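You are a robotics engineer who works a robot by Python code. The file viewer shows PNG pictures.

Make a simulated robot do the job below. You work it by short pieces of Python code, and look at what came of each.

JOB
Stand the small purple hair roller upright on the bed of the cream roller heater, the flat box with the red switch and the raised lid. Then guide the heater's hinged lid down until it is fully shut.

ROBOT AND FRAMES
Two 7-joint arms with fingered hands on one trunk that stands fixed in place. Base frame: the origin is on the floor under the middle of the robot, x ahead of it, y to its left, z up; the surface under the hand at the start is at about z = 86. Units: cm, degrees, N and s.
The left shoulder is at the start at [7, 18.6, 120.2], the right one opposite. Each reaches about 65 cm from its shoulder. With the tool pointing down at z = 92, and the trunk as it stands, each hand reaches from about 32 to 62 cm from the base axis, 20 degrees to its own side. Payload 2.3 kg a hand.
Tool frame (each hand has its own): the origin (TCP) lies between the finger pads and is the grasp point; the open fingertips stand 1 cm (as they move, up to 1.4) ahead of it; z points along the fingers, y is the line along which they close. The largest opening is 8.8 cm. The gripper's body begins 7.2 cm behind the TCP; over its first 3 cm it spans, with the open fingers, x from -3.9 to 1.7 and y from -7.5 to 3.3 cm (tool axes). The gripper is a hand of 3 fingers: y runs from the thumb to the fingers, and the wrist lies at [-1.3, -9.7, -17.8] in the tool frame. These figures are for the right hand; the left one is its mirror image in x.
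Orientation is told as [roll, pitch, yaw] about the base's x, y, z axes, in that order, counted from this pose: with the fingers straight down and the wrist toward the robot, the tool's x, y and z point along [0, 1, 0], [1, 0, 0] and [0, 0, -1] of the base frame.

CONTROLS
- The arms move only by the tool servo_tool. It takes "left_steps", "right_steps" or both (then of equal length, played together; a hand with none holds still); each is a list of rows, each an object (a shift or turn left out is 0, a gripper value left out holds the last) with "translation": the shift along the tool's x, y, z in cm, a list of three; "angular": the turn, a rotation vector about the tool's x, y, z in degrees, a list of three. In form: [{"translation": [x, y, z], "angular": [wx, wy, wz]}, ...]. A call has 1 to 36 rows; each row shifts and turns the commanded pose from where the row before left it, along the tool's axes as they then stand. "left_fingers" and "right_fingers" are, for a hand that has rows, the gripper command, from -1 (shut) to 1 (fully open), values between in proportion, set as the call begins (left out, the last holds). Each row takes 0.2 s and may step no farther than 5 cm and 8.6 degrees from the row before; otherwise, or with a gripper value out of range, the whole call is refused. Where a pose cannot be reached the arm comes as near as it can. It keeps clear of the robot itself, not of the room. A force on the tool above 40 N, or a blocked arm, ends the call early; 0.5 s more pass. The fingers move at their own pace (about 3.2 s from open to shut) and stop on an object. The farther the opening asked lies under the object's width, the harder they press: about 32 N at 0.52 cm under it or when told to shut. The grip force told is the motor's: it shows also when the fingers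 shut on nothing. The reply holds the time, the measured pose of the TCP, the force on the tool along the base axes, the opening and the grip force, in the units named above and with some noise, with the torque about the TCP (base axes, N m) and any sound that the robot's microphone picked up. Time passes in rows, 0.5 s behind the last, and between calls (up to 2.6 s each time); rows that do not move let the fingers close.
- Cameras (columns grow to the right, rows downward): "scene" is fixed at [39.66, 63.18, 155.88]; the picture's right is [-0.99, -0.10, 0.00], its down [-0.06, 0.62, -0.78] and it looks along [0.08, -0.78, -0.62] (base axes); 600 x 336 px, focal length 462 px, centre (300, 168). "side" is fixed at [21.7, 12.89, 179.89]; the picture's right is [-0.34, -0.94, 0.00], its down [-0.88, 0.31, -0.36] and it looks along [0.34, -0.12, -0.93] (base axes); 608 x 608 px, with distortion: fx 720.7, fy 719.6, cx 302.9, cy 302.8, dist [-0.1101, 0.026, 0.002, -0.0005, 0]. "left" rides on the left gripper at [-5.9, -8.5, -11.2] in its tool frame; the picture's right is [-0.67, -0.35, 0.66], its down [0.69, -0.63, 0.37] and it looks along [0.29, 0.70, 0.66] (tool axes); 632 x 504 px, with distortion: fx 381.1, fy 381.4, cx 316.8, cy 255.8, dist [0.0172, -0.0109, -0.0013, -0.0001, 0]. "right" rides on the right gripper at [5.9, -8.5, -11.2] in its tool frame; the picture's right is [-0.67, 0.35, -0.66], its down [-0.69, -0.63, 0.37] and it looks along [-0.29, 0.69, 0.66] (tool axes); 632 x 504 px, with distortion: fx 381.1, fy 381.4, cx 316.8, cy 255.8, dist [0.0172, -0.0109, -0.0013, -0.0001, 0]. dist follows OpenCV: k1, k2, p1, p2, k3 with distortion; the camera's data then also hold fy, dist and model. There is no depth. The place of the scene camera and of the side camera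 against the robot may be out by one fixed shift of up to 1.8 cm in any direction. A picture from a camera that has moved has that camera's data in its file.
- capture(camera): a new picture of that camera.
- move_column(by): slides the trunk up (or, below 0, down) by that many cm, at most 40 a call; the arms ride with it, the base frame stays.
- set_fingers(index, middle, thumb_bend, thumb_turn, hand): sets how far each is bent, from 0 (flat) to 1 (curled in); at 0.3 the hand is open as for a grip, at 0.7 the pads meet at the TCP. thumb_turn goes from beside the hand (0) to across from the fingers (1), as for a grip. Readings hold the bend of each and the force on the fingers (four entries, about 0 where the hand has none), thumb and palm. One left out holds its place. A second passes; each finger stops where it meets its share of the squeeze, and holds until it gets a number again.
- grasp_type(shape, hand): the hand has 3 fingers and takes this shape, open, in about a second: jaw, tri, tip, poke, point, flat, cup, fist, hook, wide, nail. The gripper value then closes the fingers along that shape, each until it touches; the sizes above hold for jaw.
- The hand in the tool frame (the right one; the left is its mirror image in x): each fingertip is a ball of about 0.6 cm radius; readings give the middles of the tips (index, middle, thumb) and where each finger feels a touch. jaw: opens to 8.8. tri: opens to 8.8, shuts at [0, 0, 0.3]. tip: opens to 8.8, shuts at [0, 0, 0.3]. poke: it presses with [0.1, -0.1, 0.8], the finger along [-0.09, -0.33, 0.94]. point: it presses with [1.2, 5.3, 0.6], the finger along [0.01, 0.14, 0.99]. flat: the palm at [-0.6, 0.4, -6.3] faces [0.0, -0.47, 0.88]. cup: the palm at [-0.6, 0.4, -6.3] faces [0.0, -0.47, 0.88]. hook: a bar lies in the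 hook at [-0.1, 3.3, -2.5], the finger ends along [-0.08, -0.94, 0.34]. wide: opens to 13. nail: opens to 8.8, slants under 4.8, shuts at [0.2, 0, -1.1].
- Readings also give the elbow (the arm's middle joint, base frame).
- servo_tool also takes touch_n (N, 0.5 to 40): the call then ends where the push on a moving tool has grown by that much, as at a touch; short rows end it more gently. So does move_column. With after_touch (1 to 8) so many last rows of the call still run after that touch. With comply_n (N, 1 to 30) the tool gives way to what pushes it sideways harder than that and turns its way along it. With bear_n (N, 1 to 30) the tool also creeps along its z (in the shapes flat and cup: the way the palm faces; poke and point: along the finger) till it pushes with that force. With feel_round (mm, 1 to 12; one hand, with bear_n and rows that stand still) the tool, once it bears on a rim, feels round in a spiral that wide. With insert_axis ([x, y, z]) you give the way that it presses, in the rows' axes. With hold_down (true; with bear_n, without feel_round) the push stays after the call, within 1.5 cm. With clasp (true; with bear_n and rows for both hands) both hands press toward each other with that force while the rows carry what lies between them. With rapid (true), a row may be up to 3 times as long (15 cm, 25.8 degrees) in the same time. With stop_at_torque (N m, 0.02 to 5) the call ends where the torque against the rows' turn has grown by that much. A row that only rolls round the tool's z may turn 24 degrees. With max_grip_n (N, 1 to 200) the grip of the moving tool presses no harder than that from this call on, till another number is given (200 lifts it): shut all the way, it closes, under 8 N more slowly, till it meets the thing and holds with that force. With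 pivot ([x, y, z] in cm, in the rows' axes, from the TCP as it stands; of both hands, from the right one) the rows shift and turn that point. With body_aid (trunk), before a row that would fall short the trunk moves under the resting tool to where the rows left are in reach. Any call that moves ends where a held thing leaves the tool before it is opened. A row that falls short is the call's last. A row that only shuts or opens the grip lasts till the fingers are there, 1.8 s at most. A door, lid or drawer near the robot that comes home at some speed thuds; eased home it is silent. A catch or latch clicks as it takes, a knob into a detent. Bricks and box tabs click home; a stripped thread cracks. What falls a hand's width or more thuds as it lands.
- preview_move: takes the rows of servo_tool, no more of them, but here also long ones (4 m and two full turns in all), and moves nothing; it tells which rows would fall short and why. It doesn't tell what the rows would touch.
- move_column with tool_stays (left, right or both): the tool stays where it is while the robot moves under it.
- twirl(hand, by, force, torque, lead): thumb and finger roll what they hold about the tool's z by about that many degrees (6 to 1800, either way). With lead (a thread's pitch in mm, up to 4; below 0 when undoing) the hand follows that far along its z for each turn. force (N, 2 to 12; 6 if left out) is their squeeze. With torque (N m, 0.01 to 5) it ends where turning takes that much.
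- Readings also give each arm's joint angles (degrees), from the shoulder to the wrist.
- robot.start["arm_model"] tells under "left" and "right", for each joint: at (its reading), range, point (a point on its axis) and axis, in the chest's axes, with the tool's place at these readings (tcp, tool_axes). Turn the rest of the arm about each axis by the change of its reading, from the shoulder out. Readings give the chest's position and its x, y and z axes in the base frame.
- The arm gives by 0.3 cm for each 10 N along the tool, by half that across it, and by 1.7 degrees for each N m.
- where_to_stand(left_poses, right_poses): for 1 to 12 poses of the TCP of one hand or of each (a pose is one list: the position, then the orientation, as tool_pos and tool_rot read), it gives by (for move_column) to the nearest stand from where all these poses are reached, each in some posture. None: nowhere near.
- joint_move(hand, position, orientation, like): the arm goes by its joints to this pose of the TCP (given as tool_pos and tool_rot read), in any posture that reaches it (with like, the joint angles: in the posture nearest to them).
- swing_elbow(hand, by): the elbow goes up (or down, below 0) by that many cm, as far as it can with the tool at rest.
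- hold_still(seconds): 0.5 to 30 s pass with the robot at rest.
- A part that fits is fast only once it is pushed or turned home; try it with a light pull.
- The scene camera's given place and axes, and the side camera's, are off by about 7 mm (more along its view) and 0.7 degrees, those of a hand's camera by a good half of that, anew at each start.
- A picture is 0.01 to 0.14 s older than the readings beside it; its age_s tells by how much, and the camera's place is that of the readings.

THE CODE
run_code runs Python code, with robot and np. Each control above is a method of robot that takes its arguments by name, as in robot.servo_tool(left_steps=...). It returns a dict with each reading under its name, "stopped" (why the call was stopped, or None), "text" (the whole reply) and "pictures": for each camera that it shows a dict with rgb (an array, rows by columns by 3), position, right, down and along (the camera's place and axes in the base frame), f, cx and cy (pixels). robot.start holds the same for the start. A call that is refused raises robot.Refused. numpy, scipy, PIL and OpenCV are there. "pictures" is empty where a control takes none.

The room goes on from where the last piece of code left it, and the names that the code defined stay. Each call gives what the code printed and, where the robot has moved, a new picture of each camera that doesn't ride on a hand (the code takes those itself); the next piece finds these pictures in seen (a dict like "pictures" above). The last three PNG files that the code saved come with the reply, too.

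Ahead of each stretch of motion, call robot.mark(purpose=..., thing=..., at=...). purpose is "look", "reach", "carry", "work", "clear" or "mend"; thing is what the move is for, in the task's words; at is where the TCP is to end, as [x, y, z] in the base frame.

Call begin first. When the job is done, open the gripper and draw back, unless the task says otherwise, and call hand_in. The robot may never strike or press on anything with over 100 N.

Request:
begin()

```text
The code runs in /workdir/runs/start0.
time_s: 0.0
left_tool_pos: [32.71, 17.62, 126.65]
left_tool_rot: [-0.2, 0.0, 0.0]
left_force: [1.0, 0.2, 0.5]
left_moment: [-0.02, 0.05, -0.01]
left_gripper_width: 8.75
left_finger_force: 0.1
left_shape: jaw
left_bend: [0.3, 0.3, 0.3, 0.97]
left_finger forces: [0.0, 0.0, 0.1, 0.0, 0.1, 0.1]
left_fingertips: [[-0.44, 4.89, 0.26], [0.84, 5.02, 0.3], [-0.03, -4.99, 0.11]]
left_joint angles: [159.8, 51.7, 74.5, 110.3, 112.2, 93.2, -123.5]
left_elbow: [13.37, 35.25, 134.94]
right_tool_pos: [44.51, -9.0, 123.88]
right_tool_rot: [0.0, 0.2, -0.1]
right_force: [0.3, 0.1, -0.1]
right_moment: [0.01, 0.0, 0.01]
right_gripper_width: 8.76
right_finger_force: 0.0
right_shape: jaw
right_bend: [0.3, 0.3, 0.3, 0.97]
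right_finger forces: [0.0, 0.1, 0.0, 0.1, 0.1, 0.0]
right_fingertips: [[0.47, 4.85, 0.14], [-0.89, 5.04, 0.2], [-0.02, -4.94, 0.04]]
right_joint angles: [165.0, 3.5, 25.2, 84.2, -28.4, -50.8, 32.5]
right_elbow: [14.78, -19.02, 141.83]
trunk travel left (down, up): [-76.0, 8.0]
chest position: [0.38, 0.29, 120.28]
chest axes: [[1.0, -0.0004, -0.0035], [0.0004, 1.0, -0.0014], [0.0035, 0.0014, 1.0]]
at 0 s; pictures: scene, side
```

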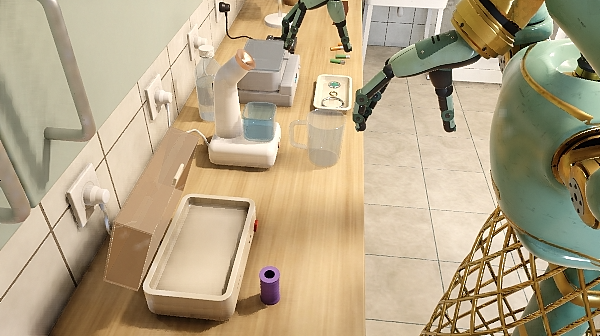

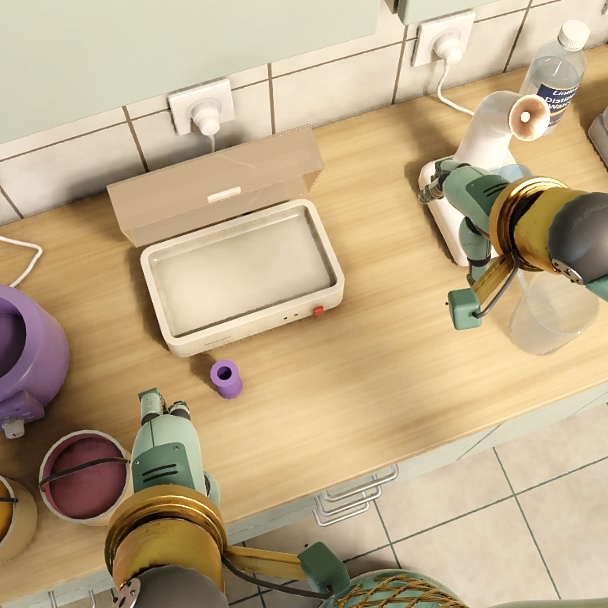

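```python
import numpy as np, cv2
from PIL import Image
print(robot.start.keys())
print(robot.start['arm_model'])
P={}
for c in ['scene','side','left','right']:
    r=robot.capture(camera=c)
    P[c]=r['pictures'][c]
    print(c,{k:v for k,v in P[c].items() if k!='rgb'})
def save(p,name,box=None,s=1):
    im=Image.fromarray(np.asarray(p['rgb']).astype(np.uint8))
    if box: im=im.crop(box)
    im=im.resize((int(im.width*s),int(im.height*s)),Image.LANCZOS)
    im.save(name)
save(P['scene'],'a.png',(80,110,320,336),4)
save(P['side'],'b.png',(90,100,370,420),3.5)
save(P['left'],'c.png',None,1.5)
```

```text
dict_keys(['stopped', 'text', 'time_s', 'left_tool_pos', 'left_tool_rot', 'left_force', 'left_moment', 'left_gripper_width', 'left_finger_force', 'left_shape', 'left_bend', 'left_finger forces', 'left_fingertips', 'left_joint angles', 'left_elbow', 'right_tool_pos', 'right_tool_rot', 'right_force', 'right_moment', 'right_gripper_width', 'right_finger_force', 'right_shape', 'right_bend', 'right_finger forces', 'right_fingertips', 'right_joint angles', 'right_elbow', 'trunk travel left (down, up)', 'chest position', 'chest axes', 'pictures', 'arm_model'])
{'left': {'at': [159.8, 51.67, 74.55, 110.31, 112.21, 93.23, -123.49], 'range': [[-66.0, 170.0], [-23.0, 147.0], [-147.0, 147.0], [2.0, 144.0], [-164.0, 164.0], [-115.0, 115.0], [-172.0, 172.0]], 'point': [[6.57, 13.06, 0.01], [6.57, 18.43, 0.02], [8.03, 23.81, 4.03], [12.6, 34.98, 14.8], [16.19, 30.56, 19.11], [21.99, 18.6, 24.53], [25.33, 18.6, 20.16]], 'axis': [[0.0, -1.0, -0.0014], [-0.9397, -0.0005, 0.3419], [-0.212, -0.7837, -0.5838], [0.8343, 0.1659, -0.5257], [-0.4037, 0.8334, -0.3775], [0.663, 0.5508, 0.507], [-0.6067, -0.0013, 0.7949]], 'slides': [False, False, False, False, False, False, False], 'tcp': [31.79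, 17.36, 6.81], 'tool_axes': [[0.0002, 1.0, 0.0018], [1.0, -0.0002, 0.0062], [0.0062, 0.0018, -1.0]]}, 'right': {'at': [165.0, 3.51, 25.16, 84.15, -28.45, -50.76, 32.49], 'range': [[-66.0, 170.0], [-23.0, 147.0], [-147.0, 147.0], [2.0, 144.0], [-164.0, 164.0], [-115.0, 115.0], [-172.0, 172.0]], 'point': [[6.58, -13.39, -0.02], [6.58, -18.76, -0.03], [8.32, -19.19, 6.59], [14.44, -19.21, 21.57], [20.92, -16.64, 23.12], [33.89, -10.67, 21.6], [37.22, -10.66, 17.22]], 'axis': [[0.0, -1.0, -0.0014], [0.9669, 0.0004, -0.2553], [0.2549, -0.0625, 0.965], [-0.3969, 0.9032, 0.1633], [0.9031, 0.4161, -0.106], [0.427, -0.8444, 0.3236], [0.6062, 0.0017, -0.7953]], 'slides': [False, False, False, False, False, False, False], 'tcp': [43.67, -9.36, 3.87], 'tool_axes': [[0.0003, 1.0, 0.0024], [1.0, -0.0003, 0.0055], [0.0055, 0.0024, -1.0]]}}
scene {'position': array([ 39.66,  63.18, 155.88]), 'right': array([-0.9946, -0.1035,  0.    ]), 'down': array([-0.0643,  0.6176, -0.7839]), 'along': array([ 0.0812, -0.7797, -0.6209]), 'f': 461.6, 'cx': 300.0, 'cy': 168.0, 'age_s': 0.032}
side {'position': array([ 21.7 ,  12.89, 179.89]), 'right': array([-0.3376, -0.9413,  0.    ]), 'down': array([-0.8763,  0.3144, -0.365 ]), 'along': array([ 0.3435, -0.1232, -0.931 ]), 'f': 720.7, 'cx': 302.9, 'cy': 302.8, 'fy': 719.6, 'dist': array([-0.1101,  0.026 ,  0.002 , -0.0005,  0.    ]), 'model': 'radial', 'age_s': 0.04}
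left {'position': array([ 24.29,  11.77, 137.94]), 'right': array([-0.3492, -0.6702, -0.6549]), 'down': array([-0.6301,  0.6853, -0.3653]), 'along': array([ 0.6936,  0.2851, -0.6615]), 'f': 381.1, 'cx': 316.8, 'cy': 255.8, 'fy': 381.4, 'dist': array([ 0.0172, -0.0109, -0.0013, -0.0001,  0.    ]), 'model': 'radial', 'age_s': 0.041}
right {'position': array([ 35.88,  -3.02, 135.08]), 'right': array([ 0.3513, -0.6692,  0.6547]), 'down': array([-0.6304, -0.6861, -0.3631]), 'along': array([ 0.6922, -0.2853, -0.6629]), 'f': 381.1, 'cx': 316.8, 'cy': 255.8, 'fy': 381.4, 'dist': array([ 0.0172, -0.0109, -0.0013, -0.0001,  0.    ]), 'model': 'radial', 'age_s': 0.043}
at 0 s; pictures: a.png, b.png, c.png
```

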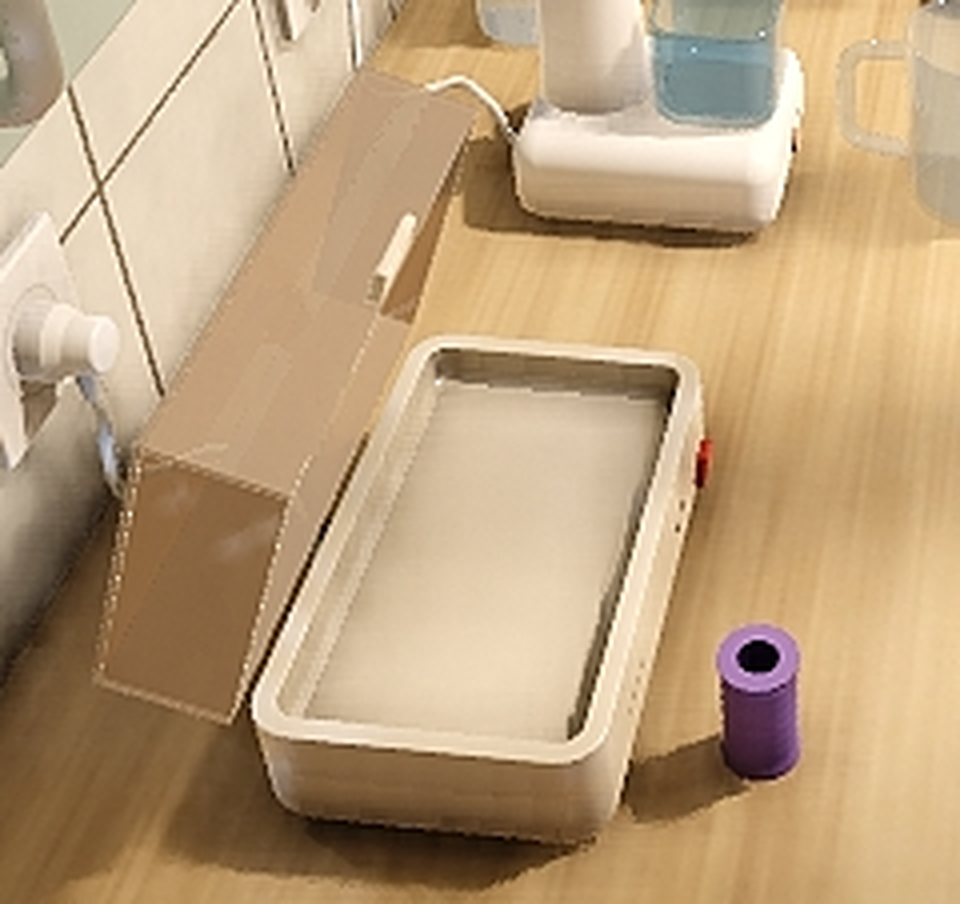

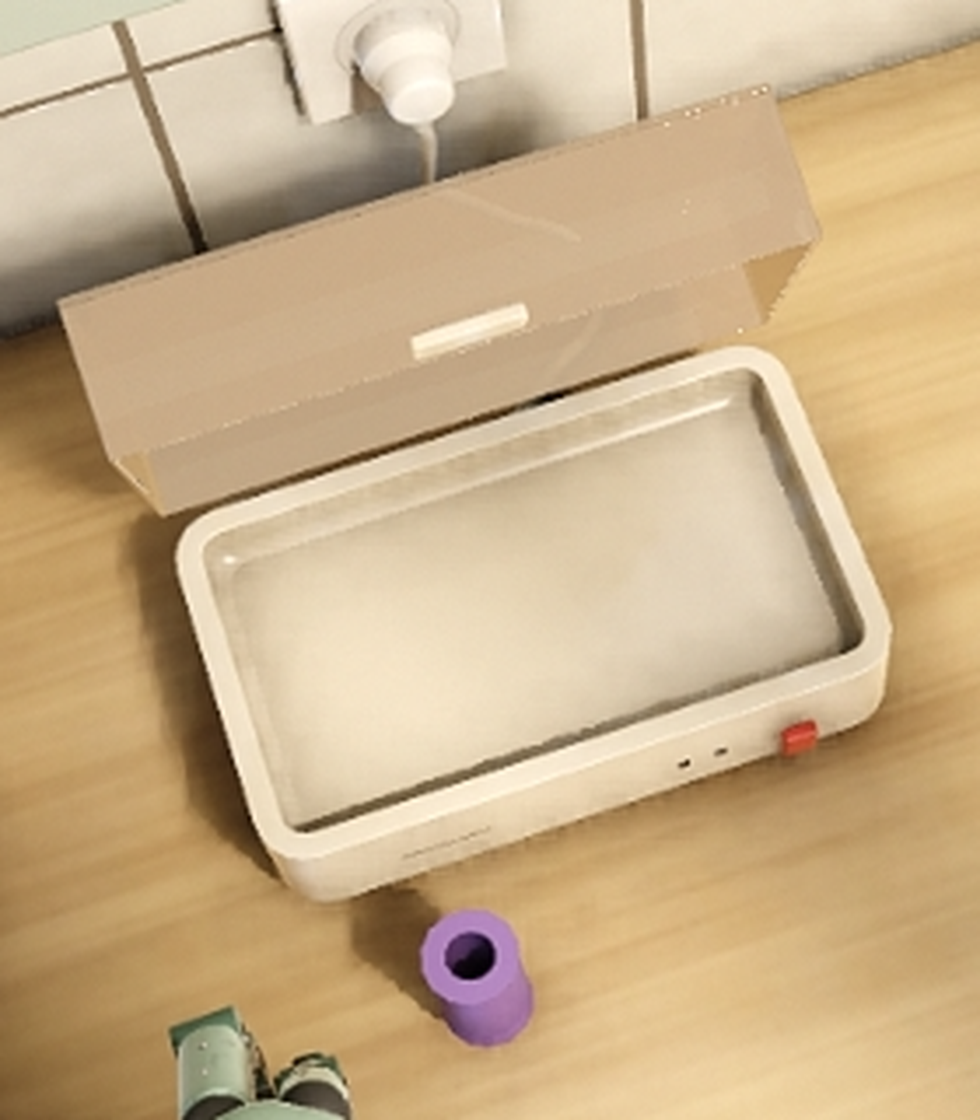

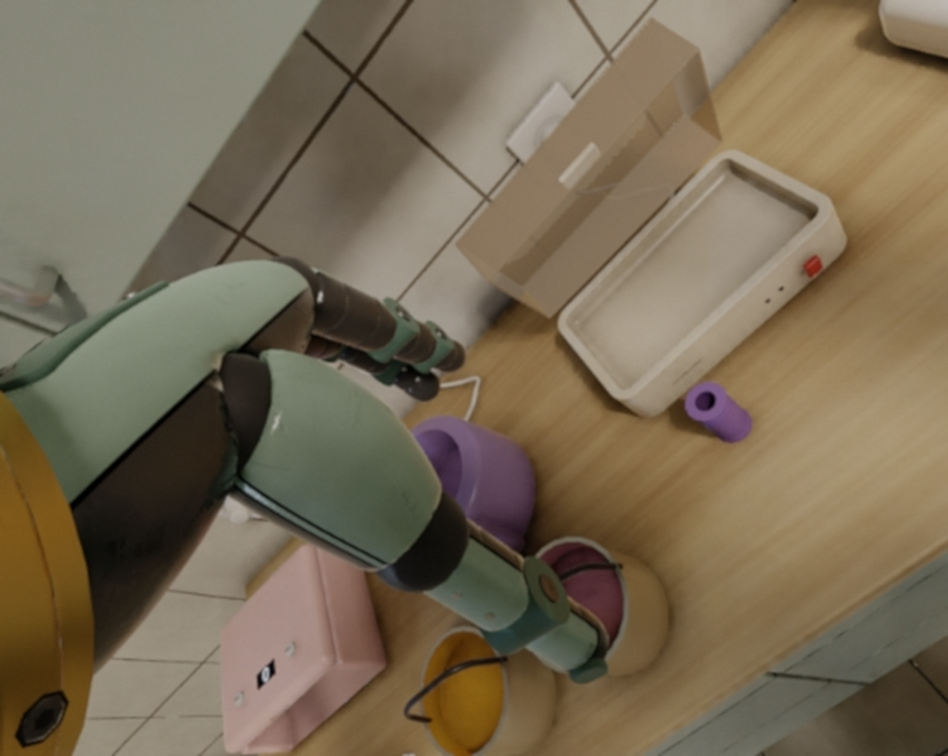

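```python
save(P['right'],'a.png',None,1.5)
save(P['left'],'b.png',(290,0,590,310),3.5)
save(P['scene'],'c.png',None,2)
```

```text
at 0 s; pictures: a.png, b.png, c.png
```

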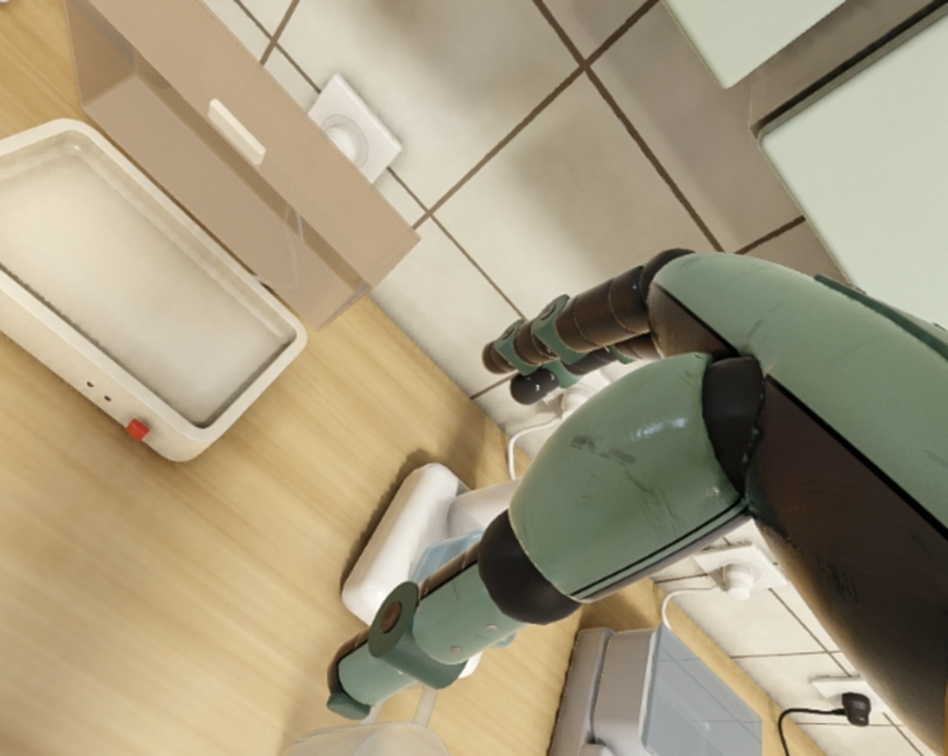

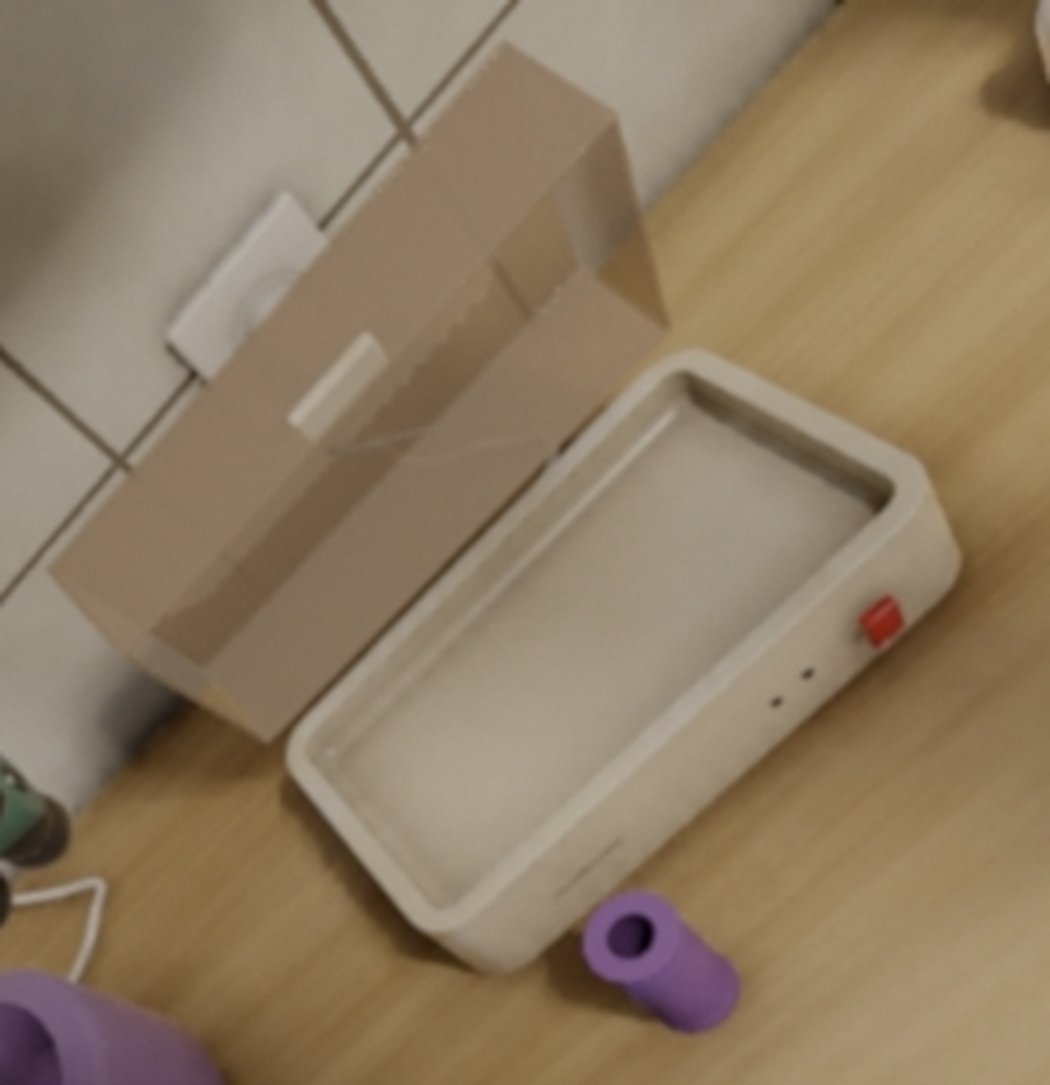

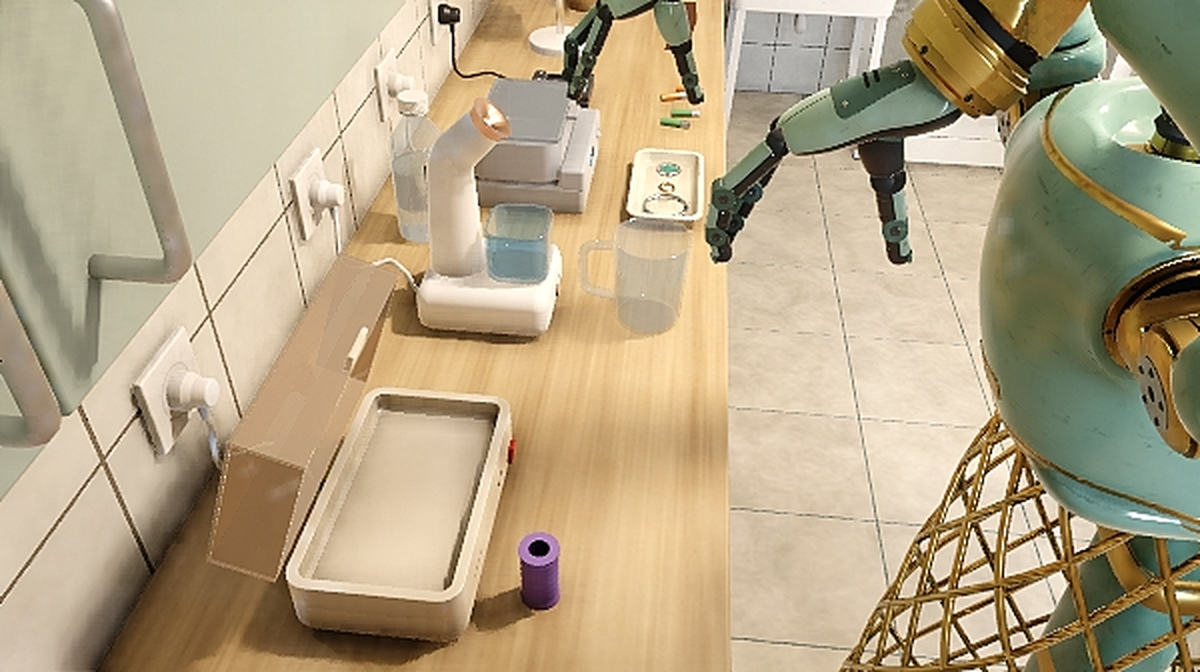

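```python
def ray(p,uv):
    K=np.array([[p['f'],0,p['cx']],[0,p.get('fy',p['f']),p['cy']],[0,0,1]],float)
    d=np.asarray(p.get('dist',np.zeros(5)),float)
    n=cv2.undistortPoints(np.array([[uv]],float),K,d)[0,0]
    v=n[0]*np.array(p['right'])+n[1]*np.array(p['down'])+np.array(p['along'])
    return np.array(p['position'],float),v/np.linalg.norm(v)
def proj(p,X):
    X=np.atleast_2d(np.array(X,float))-p['position']
    c=np.stack([X@p['right'],X@p['down'],X@p['along']],1)
    K=np.array([[p['f'],0,p['cx']],[0,p.get('fy',p['f']),p['cy']],[0,0,1]],float)
    d=np.asarray(p.get('dist',np.zeros(5)),float)
    return cv2.projectPoints(c,np.zeros(3),np.zeros(3),K,d)[0][:,0]
def tri(obs):
    A=np.zeros((3,3));b=np.zeros(3)
    for p,uv in obs:
        o,v=ray(p,uv);M=np.eye(3)-np.outer(v,v);A+=M;b+=M@o
    X=np.linalg.solve(A,b)
    return X,[np.round(proj(p,X)[0]-uv,1) for p,uv in obs]
def onz(p,uv,z):
    o,v=ray(p,uv);return o+v*(z-o[2])/v[2]
sc=lambda x,y:(P['scene'],(80+x/4,110+y/4))
sd=lambda x,y:(P['side'],(90+x/3.5,100+y/3.5))
lf=lambda x,y:(P['left'],(290+x/3.5,y/3.5))
rt=lambda x,y:(P['right'],(x/1.5,y/1.5))
pts={
'roller_top':[sc(758,656),sd(470,955),lf(630,936)],
'switch':[sc(706,462),sd(800,738),lf(882,620),rt(137,430)],
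'lid_top_back_L':[sc(137,449),sd(59,301),lf(48,571)],
'lid_top_back_R':[sc(362,68),sd(772,86),lf(505,40),rt(420,238)],
'lid_top_front_L':[sc(290,497),sd(110,459),lf(133,654)],
'lid_top_front_R':[sc(478,108),sd(820,237),lf(616,113),rt(370,289)],
'lid_hinge_L':[sc(232,724),sd(164,515),lf(266,744),rt(83,108)],
'lid_hinge_R':[sd(765,323),lf(670,327),rt(320,331)],
'tab_L':[sc(380,276),sd(413,343),lf(294,414),rt(213,102)],
'tab_R':[sc(411,216),sd(524,308),lf(367,336),rt(264,151)],
'led1':[sc(678,527),sd(684,764),lf(776,702),rt(90,384)],
'led2':[sc(683,505),sd(720,751),lf(808,674),rt(107,398)],
}
for k,o in pts.items():
    X,e=tri(o);print(k,X.round(2),e)
```

```text
roller_top [49.38 13.7  93.03] [array([3.8, 0.5]), array([-1.9, -8.7]), array([2. , 3.7])]
switch [54.36 -0.67 89.57] [array([3.3, 0.6]), array([-2.8, -7.5]), array([4.1, 2.2]), array([ 0.3, -1.5])]
lid_top_back_L [ 70.1   19.56 108.63] [array([5.1, 2.8]), array([-0.1, -6.9]), array([-1.3,  0.9])]
lid_top_back_R [ 69.97  -4.95 108.76] [array([3.8, 2.4]), array([-3.5, -6. ]), array([ 1.8, -1.8]), array([ 0.4, -0.4])]
lid_top_front_L [ 64.99  19.38 106.58] [array([4.8, 2.6]), array([ 1.5, -7.4]), array([-2.1,  1.9])]
lid_top_front_R [ 64.75  -4.89 106.93] [array([3.8, 2.5]), array([-2.8, -5.6]), array([ 2.7, -1. ]), array([ 1.6, -2.2])]
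lid_hinge_L [70.04 19.55 92.88] [array([5. , 2.1]), array([-1.1, -7.1]), array([0.5, 1.1]), array([ 0.1, -1.2])]
lid_hinge_R [68.48 -4.64 94.67] [array([-0.5, -2.6]), array([ 3.2, -1.4]), array([-3.2, -1.4])]
tab_L [ 64.6    9.07 108.53] [array([4.6, 2.1]), array([-0.7, -6.9]), array([0.2, 2. ]), array([ 1.4, -1.5])]
tab_R [ 64.51   5.41 108.67] [array([4. , 2.4]), array([-1.7, -6.4]), array([ 1. , -0.5]), array([-0.4, -1.3])]
led1 [54.87  3.8  89.54] [array([3.8, 0.9]), array([-2.2, -7.6]), array([3.1, 2.1]), array([ 0.2, -1.5])]
led2 [54.89  2.33 89.5 ] [array([3.8, 0.9]), array([-2.3, -7.4]), array([3.1, 2. ]), array([ 0.6, -1.6])]
at 0 s; pictures: none, as the robot has not moved
```

```python
from scipy.spatial.transform import Rotation as Rot
R0=np.array([[0,1,0],[1,0,0],[0,0,-1]],float).T
def Rof(rpy): return Rot.from_euler('xyz',rpy,degrees=True).as_matrix()@R0
def rpyof(R): return Rot.from_matrix(R@R0.T).as_euler('xyz',degrees=True)
S=robot.start
tips={}
for h in ['left','right']:
    tips[h]=np.array(S[h+'_tool_pos'])+np.array(S[h+'_fingertips'])@Rof(S[h+'_tool_rot']).T
print(tips)
def overlay(p,Xs,box,s,r=None,col=(255,0,0)):
    im=Image.fromarray(np.asarray(p['rgb']).astype(np.uint8)).crop(box)
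    im=np.array(im.resize((int(im.width*s),int(im.height*s)),Image.LANCZOS))
    for X in Xs:
        u=proj(p,X)[0]
        c=((u+0.5-np.array(box[:2]))*s).astype(int)
        cv2.circle(im,tuple(int(a) for a in c),2,col,-1)
        if r: cv2.circle(im,tuple(int(a) for a in c),int(s*r*p['f']/((np.array(X)-p['position'])@p['along'])),col,1)
    return im
a=overlay(P['scene'],list(tips['left'])+list(tips['right']),(260,0,480,150),5,0.6)
Image.fromarray(a).save('a.png')
b1=overlay(P['side'],list(tips['left'])+list(tips['right']),(110,370,240,530),5,0.6)
b2=overlay(P['side'],list(tips['left'])+list(tips['right']),(400,140,530,300),5,0.6)
Image.fromarray(np.hstack([b1,b2])).save('b.png')
c1=overlay(P['left'],list(tips['left']),(230,180,430,480),3,0.6)
c2=overlay(P['right'],list(tips['right']),(200,180,400,480),3,0.6)
Image.fromarray(np.hstack([c1,c2])).save('c.png')
```

```text
{'left': array([[ 37.6       ,  17.17909511, 126.39153747],
       [ 37.73      ,  18.45894769, 126.34706968],
       [ 27.72      ,  17.58961621, 126.54010539]]), 'right': array([[ 49.36029468,  -8.53846465, 123.72307119],
       [ 49.54771015,  -9.89879383, 123.66240834],
       [ 39.56986309,  -9.01137786, 123.85724406]])}
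at 0 s; pictures: a.png, b.png, c.png
```

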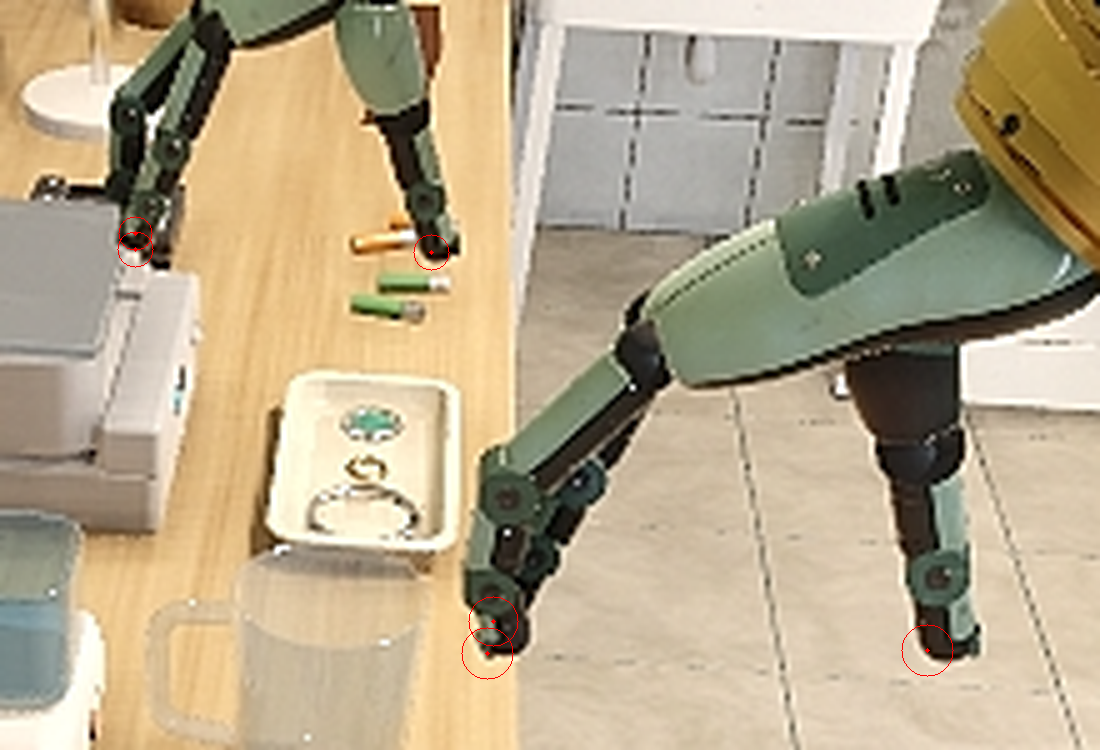

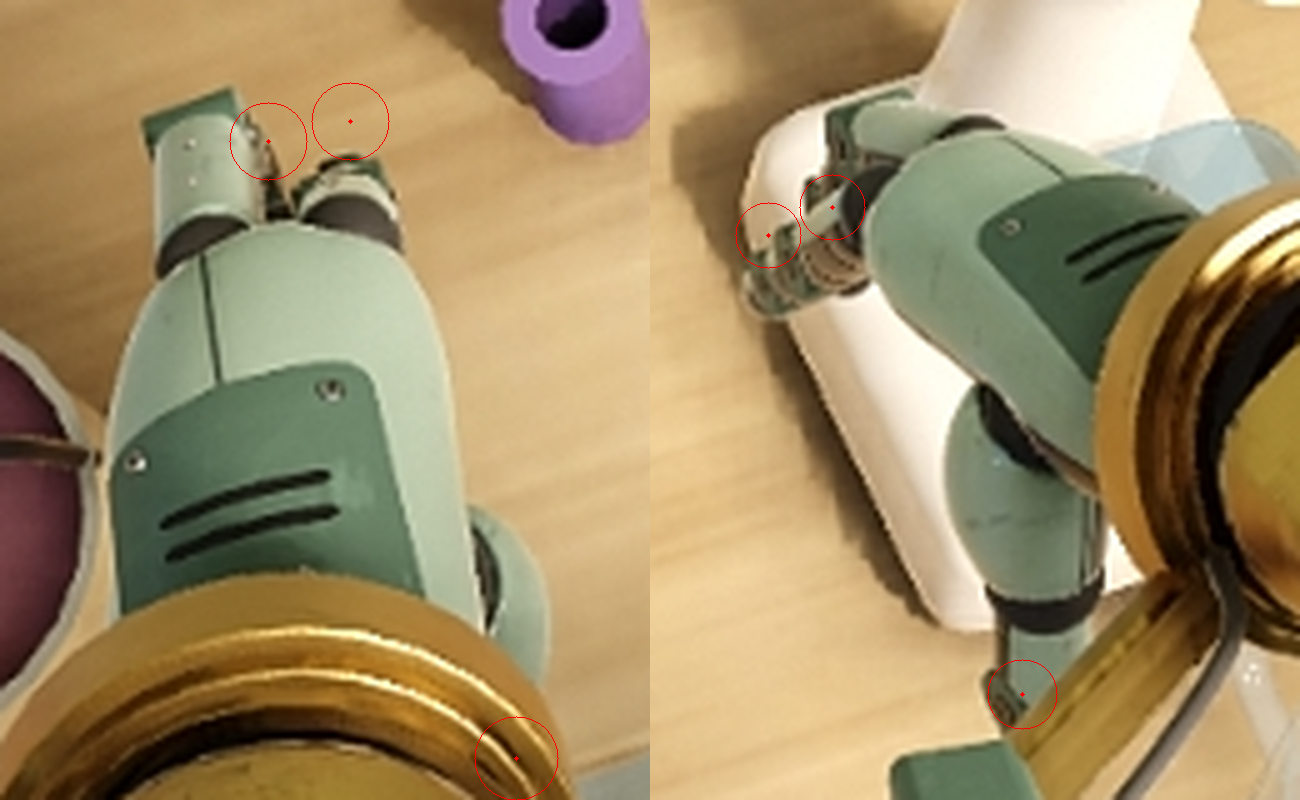

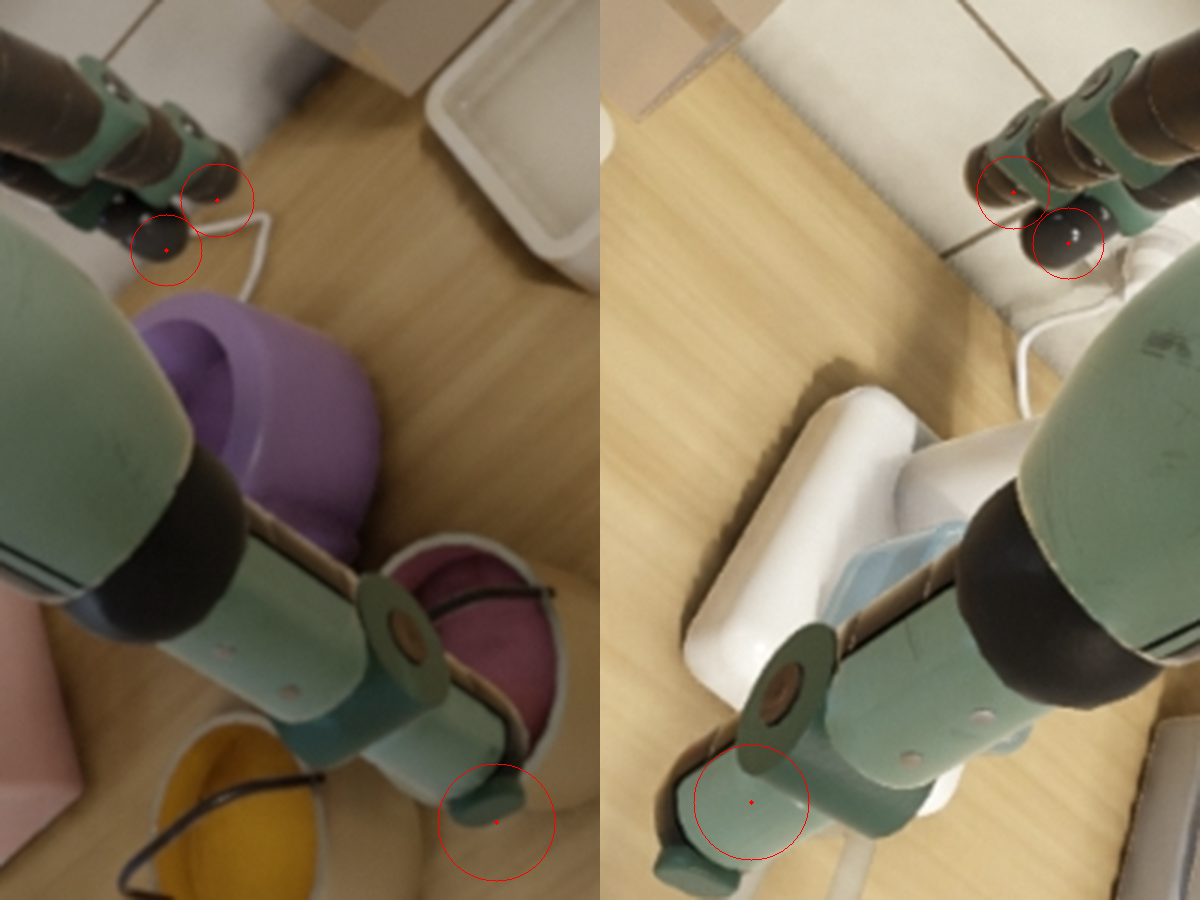

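```python
from scipy.optimize import least_squares
o5=lambda uv:(uv[0]-0.5,uv[1]-0.5)
name={id(P[c]):c for c in P}
obs={k:[(name[id(p)],o5(uv)) for p,uv in o] for k,o in pts.items()}
obs['plug']=[('scene',o5(sc(102,343)[1])),('side',o5(sd(421,97)[1]))]
obs['sockTL']=[('scene',o5((133/2,385/2))),('side',(167,95)),('left',o5(lf(166,338)[1])),('right',o5(rt(337,74)[1]))]
obs['sockTR']=[('scene',o5(sc(49,214)[1])),('side',(229,79)),('left',o5(lf(286,192)[1])),('right',o5(rt(402,148)[1]))]
known=[('left',o5((230+208/3,180+172/3)),tips['left'][0],2),('left',o5((230+156/3,180+230/3)),tips['left'][1],2),('left',o5((230+475/3,180+752/3)),tips['left'][2],5),
('right',o5((200+400/3,180+176/3)),tips['right'][0],2),('right',o5((200+455/3,180+235/3)),tips['right'][1],2),('right',o5((200+112/3,180+820/3)),tips['right'][2],5),
('scene',o5((260+503/5,632/5)),tips['left'][1],1),('scene',o5((260+943/5,635/5)),tips['left'][2],1),('scene',o5((260+436/5,243/5)),tips['right'][2],1),('scene',o5((260+139/5,238/5)),tips['right'][0],1.5)]
cams=['scene','side','left','right']
def adj(p,x):
    q=dict(p);R=Rot.from_rotvec(np.radians(x[3:6])).as_matrix()
    q['position']=np.array(p['position'])+x[:3]
    for k in ['right','down','along']: q[k]=R@np.array(p[k])
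    return q
keys=list(obs)
X0=np.array([tri([(P[c],uv) for c,uv in obs[k]])[0] for k in keys])
def res(x):
    C={c:adj(P[c],x[6*i:6*i+6]) for i,c in enumerate(cams)}
    X=x[24:].reshape(-1,3);r=[]
    for i,c in enumerate(cams):
        st,sr=(0.9,0.5) if i<2 else (0.25,0.3)
        r+=list(x[6*i:6*i+3]/st)+list(x[6*i+3:6*i+6]/sr)
    for k,Xk in zip(keys,X):
        for c,uv in obs[k]: r+=list((proj(C[c],Xk)[0]-uv)/0.7)
    for c,uv,Xk,s in known: r+=list((proj(C[c],Xk)[0]-uv)/s)
    return np.array(r)
sol=least_squares(res,np.r_[np.zeros(24),X0.ravel()],loss='soft_l1')
print(sol.x[:24].reshape(4,6).round(2))
C={c:adj(P[c],sol.x[6*i:6*i+6]) for i,c in enumerate(cams)}
XX=dict(zip(keys,sol.x[24:].reshape(-1,3)))
for k in keys: print(k,XX[k].round(2),[(c,(proj(C[c],XX[k])[0]-uv).round(1).tolist()) for c,uv in obs[k]])
for c,uv,Xk,s in known: print(c,(proj(C[c],Xk)[0]-uv).round(1))
```

```text
[[ 0.77  0.08 -1.   -0.39  0.94 -0.09]
 [ 1.49 -0.44 -0.78 -0.03 -0.04 -0.01]
 [-0.81  0.06  0.12 -0.15 -0.15 -0.25]
 [ 0.36 -0.44 -0.22  0.13 -0.04 -0.07]]
roller_top [49.77 13.39 92.47] [('scene', [-0.1, -0.1]), ('side', [-0.2, 0.1]), ('left', [0.2, -0.1])]
switch [54.75 -1.03 89.11] [('scene', [-0.2, -0.3]), ('side', [-0.2, 0.1]), ('left', [0.4, 0.2]), ('right', [0.1, -0.2])]
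lid_top_back_L [ 70.68  19.31 108.07] [('scene', [-0.0, -0.0]), ('side', [-0.1, 0.0]), ('left', [0.1, -0.0])]
lid_top_back_R [ 70.53  -5.36 108.3 ] [('scene', [0.5, -0.3]), ('side', [-0.8, -0.3]), ('left', [-0.1, 0.1]), ('right', [0.1, 0.5])]
lid_top_front_L [ 65.55  19.14 106.04] [('scene', [-0.1, 0.2]), ('side', [1.6, -0.1]), ('left', [-1.3, 0.3])]
lid_top_front_R [ 65.38  -5.36 106.35] [('scene', [0.3, 0.5]), ('side', [0.2, 0.3]), ('left', [0.2, 0.3]), ('right', [1.7, -0.8])]
lid_hinge_L [70.48 19.26 92.45] [('scene', [-0.2, -0.2]), ('side', [-0.4, -0.3]), ('left', [0.5, -0.4]), ('right', [-0.5, 0.2])]
lid_hinge_R [70.39 -5.37 92.75] [('side', [0.7, -0.5]), ('left', [-0.1, 0.1]), ('right', [-0.7, -0.1])]
tab_L [ 65.2    8.79 107.98] [('scene', [0.4, -0.0]), ('side', [0.2, -0.0]), ('left', [-0.3, 1.7]), ('right', [0.5, -0.1])]
tab_R [ 65.16   5.06 108.11] [('scene', [-0.1, 0.1]), ('side', [-0.1, -0.2]), ('left', [0.1, -0.7]), ('right', [-0.5, 0.1])]
led1 [55.28  3.46 89.04] [('scene', [-0.1, 0.0]), ('side', [-0.0, 0.0]), ('left', [0.2, -0.1]), ('right', [-0.1, -0.1])]
led2 [55.28  1.99 89.02] [('scene', [0.1, 0.0]), ('side', [0.1, 0.3]), ('left', [-0.0, 0.0]), ('right', [0.2, -0.2])]
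plug [80.51  5.   99.41] [('scene', [0.3, 0.2]), ('side', [-0.1, -0.3])]
sockTL [ 84.6    9.1  103.04] [('scene', [0.0, 1.4]), ('side', [0.3, 0.3]), ('left', [-0.6, -0.9]), ('right', [0.1, -0.1])]
sockTR [ 83.98   0.91 103.38] [('scene', [-0.4, -0.4]), ('side', [-0.4, 0.6]), ('left', [-0.0, -0.4]), ('right', [-0.1, 0.4])]
left [-0.1  1.7]
left [ 0.6 -1.3]
left [-2.3 -0.2]
right [-0.7  2. ]
right [-0.1  0. ]
right [ 1.3 -1.6]
scene [-0.7  0.1]
scene [0.  0.1]
scene [ 0.2 -0.6]
scene [-0.  -1.2]
at 0 s; pictures: none, as the robot has not moved
```

```python
CAL={c:sol.x[6*i:6*i+6].copy() for i,c in enumerate(cams)}
T=lambda *o: tri([(C[name[id(p)]],o5(uv)) for p,uv in o])
Z=lambda o,z: onz(C[name[id(o[0])]],o5(o[1]),z).round(2)
print('rim inner FL',T(sc(583,732),sd(296,829),lf(438,912)))
print('rim inner BL',T(sc(279,706),sd(208,540),lf(309,752),rt(66,133)))
print('rim inner FR',T(sc(676,368),sd(860,642),lf(895,486),rt(200,427)))
print('rim inner BR',T(sc(438,350),sd(753,369),lf(684,373),rt(296,335)))
print('bed BL',T(sd(232,563),lf(330,752),rt(76,149)))
print('bed BR',T(sc(441,383),sd(735,401),lf(680,408)))
print('roller bottom',T(sc(762,748),sd(489,1003),lf(697,990)))
for z in [85.5,86,86.5]:
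    print(z,Z(sc(762,779),z),Z(sd(497,1046),z),Z(lf(730,1019),z))
print('roller top edges',Z(sd(422,955),92.47),Z(sd(518,955),92.47),Z(sd(470,909),92.47),Z(sd(470,1003),92.47),Z(sc(717,656),92.47),Z(sc(799,656),92.47))
o,v=ray(C['scene'],o5(sc(94,682)[1]));print('lid back bottom L',o+v*(19.3-o[1])/v[1])
# cabinet
print('cab corner',T((P['side'],(376,38)),rt(727,88)))
print('cab corner2',T((P['side'],(404,25)),rt(760,140)))
save(P['side'],'a.png',None,2)
```

```text
rim inner FL (array([56.29685423, 18.05622424, 92.5200283 ]), [array([-0.6, -0.3]), array([-0.8,  1.2]), array([ 0.6, -0.6])])
rim inner BL (array([68.67934396, 18.102875  , 91.99578295]), [array([1.9, 1.2]), array([-0.6,  2.8]), array([-0.6, -0.6]), array([ 6. , -0.9])])
rim inner FR (array([56.50823416, -4.05520318, 92.39711142]), [array([0.6, 0.1]), array([ 0.3, -0.5]), array([-0.6,  1. ]), array([ 1.1, -0.3])])
rim inner BR (array([68.89147853, -4.30261771, 91.94124542]), [array([0.3, 0.4]), array([0.5, 0.5]), array([-1.3, -0.4]), array([0.5, 0.5])])
bed BL (array([68.21983276, 17.37703045, 91.16054476]), [array([-0.2,  0. ]), array([0.6, 0. ]), array([ 0.1, -0.6])])
bed BR (array([68.64658295, -3.4336135 , 90.5803645 ]), [array([0.3, 0.1]), array([ 0.3, -0.6]), array([-0.4,  0.3])])
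roller bottom (array([49.74798707, 13.29329746, 85.99024587]), [array([-0. , -0.1]), array([ 0.1, -0.3]), array([-0. ,  0.4])])
85.5 [49.57 14.57 85.5 ] [48.14 13.56 85.5 ] [48.25 13.15 85.5 ]
86 [49.5  14.92 86.  ] [48.   13.55 86.  ] [48.01 13.14 86.  ]
86.5 [49.43 15.27 86.5 ] [47.87 13.55 86.5 ] [47.77 13.12 86.5 ]
roller top edges [50.34 14.98 92.47] [49.19 11.75 92.47] [51.4  12.85 92.47] [48.09 13.9  92.47] [51.48 13.62 92.47] [48.03 13.21 92.47]
lid back bottom L [75.76555731 19.3        94.34783271]
cab corner (array([ 62.23653352,  -8.36484989, 130.59885428]), [array([ 1.3, -0.4]), array([-1.5, -1.2])])
cab corner2 (array([ 62.87942973, -11.14878618, 130.50260817]), [array([-0.2,  0.1]), array([0.3, 0.3])])
at 0 s; pictures: a.png
```

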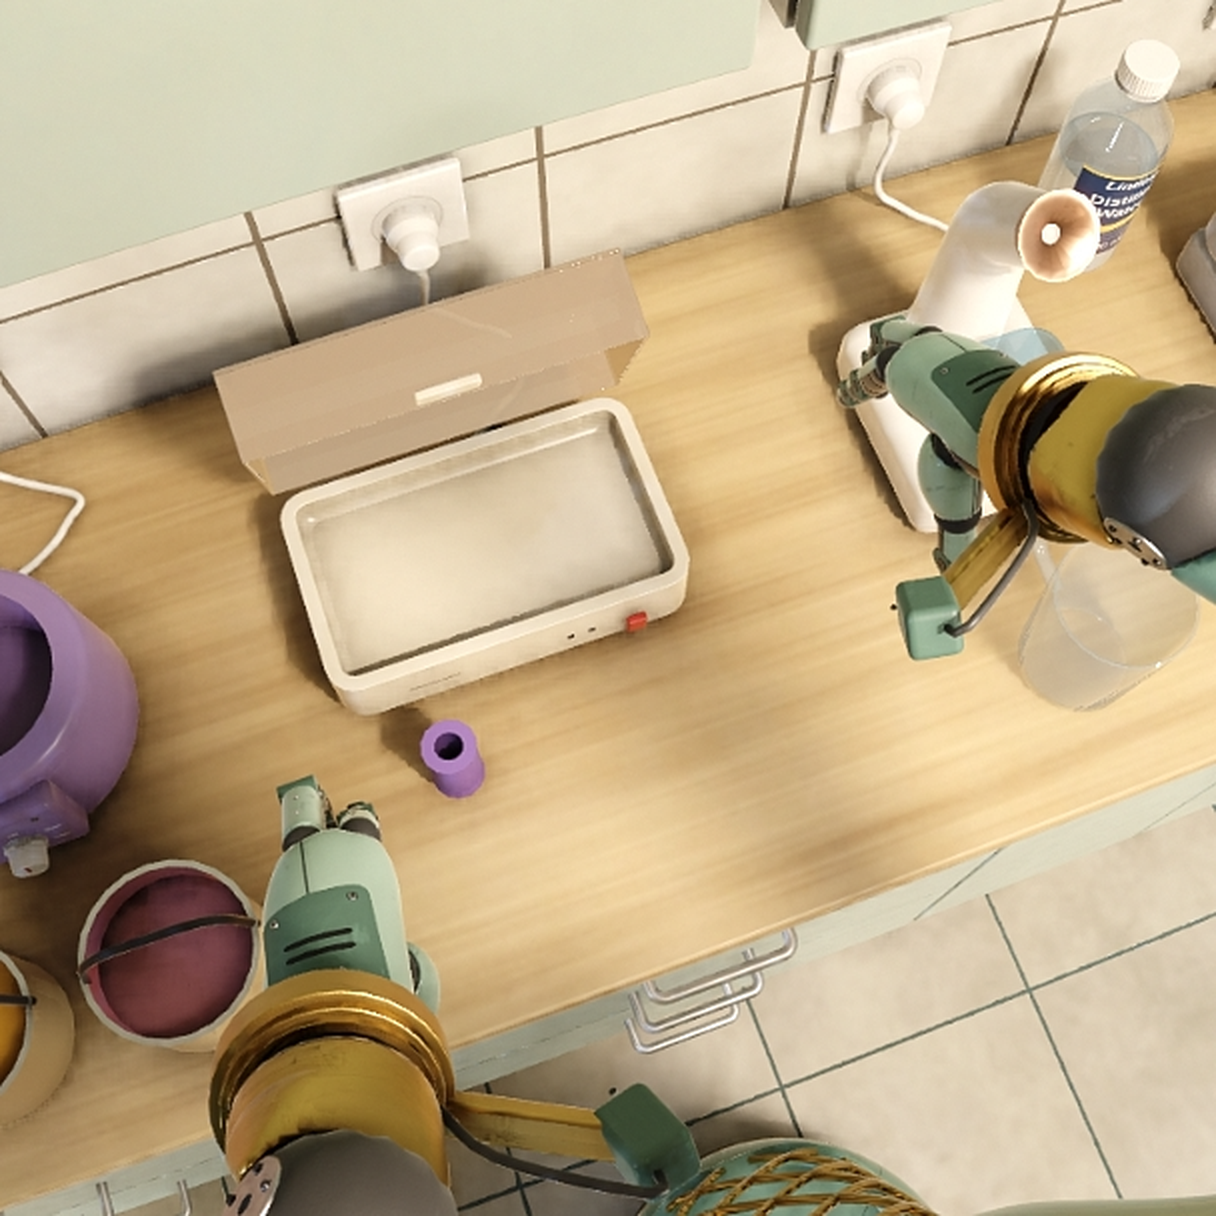

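```python
from scipy.spatial.transform import Slerp
def pose(r,h='left'): return np.array(r[h+'_tool_pos'],float),Rof(r[h+'_tool_rot'])
def rows_of(p,R,poses):
    out=[]
    for q,Q in poses:
        out.append({'translation':(R.T@(np.array(q)-p)).round(4).tolist(),'angular':np.degrees(Rot.from_matrix(R.T@Q).as_rotvec()).round(4).tolist()})
        p,R=np.array(q,float),Q
    return out
def bez(ctrl,t):
    c=np.array(ctrl,float)
    while len(c)>1: c=c[:-1]*(1-t)+c[1:]*t
    return c[0]
def ease(t): return t*t*(3-2*t)
def curve(ctrl,Ra,Rb,n,r0=0,r1=1):
    sl=Slerp([0,1],Rot.from_matrix([Ra,Rb]));o=[]
    for i in range(1,n+1):
        t=i/n
        o.append((bez(ctrl,ease(t)),sl(ease(np.clip((t-r0)/(r1-r0),0,1))).as_matrix()))
    return o
def Rp(pitch,yaw=0): return Rof([0,-(90-pitch),yaw])
print(Rp(50).round(2))
Rg=Rof([-35,0,38]);print(Rg.round(2),Rg@np.array([1.3,-9.7,-17.8]))
p,R=pose(S)
H=np.array([70.45,6.92,92.55])
def lidpt(th,r,n,y=0):
    t=np.radians(th);return H+r*np.array([-np.cos(t),0,np.sin(t)])+n*np.array([np.sin(t),0,np.cos(t)])+np.array([0,y,0])
way=[([48.8,14.6,96.5],Rg),([49.7,13.4,90.8],Rg),([50,13.4,99.5],Rg),([61.5,8,99.5],Rg),([61.5,8,95],Rg),([58,9,103],Rg),([61,7,112],Rp(55))]
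way+=[(lidpt(th,15.8,0.35),Rp(28+27*th/70)) for th in [70,55,40,25,10,0]]
print(robot.preview_move(left_steps=rows_of(p,R,way))['text'])
print('table edge',Z((P['side'],(300,497)),86),Z((P['side'],(560,400)),86))
print('tub',T((P['side'],(85,478)),(P['left'],(572/1.5,595/1.5))))
print('handle',[ (lambda o,v:(o+v*(62.2-o[0])/v[0]).round(1))(*ray(C['scene'],(46,134)))])
ims=[]
for c,box in [('scene',(165,155,195,195)),('side',(200,170,250,220)),('left',(362,85,412,135)),('right',(130,60,185,115))]:
    im=Image.fromarray(np.asarray(P[c]['rgb']).astype(np.uint8)).crop(box).resize((500,500),Image.BICUBIC);ims.append(np.array(im))
Image.fromarray(np.vstack([np.hstack(ims[:2]),np.hstack(ims[2:])])).save('a.png')
```

```text
[[ 0.    0.77  0.64]
 [ 1.    0.    0.  ]
 [ 0.    0.64 -0.77]]
[[-0.5   0.79  0.35]
 [ 0.65  0.62 -0.45]
 [-0.57  0.   -0.82]] [-14.58501546   2.91255681  13.83525702]
every row is in reach
left fingertips at the last pose, as now bent (base frame): [[57.0, 6.5, 97.2], [57.1, 7.9, 97.3], [52.2, 7.0, 88.5]]
table edge [32.98  9.37 86.  ] [ 32.92 -27.57  86.  ]
tub (array([42.70731266, 32.27377945, 94.66293027]), [array([ 1.8, -3.2]), array([-0.6,  3.5])])
handle [array([ 62.2,  36.2, 135. ])]
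at 0 s; pictures: scene, side, a.png
```

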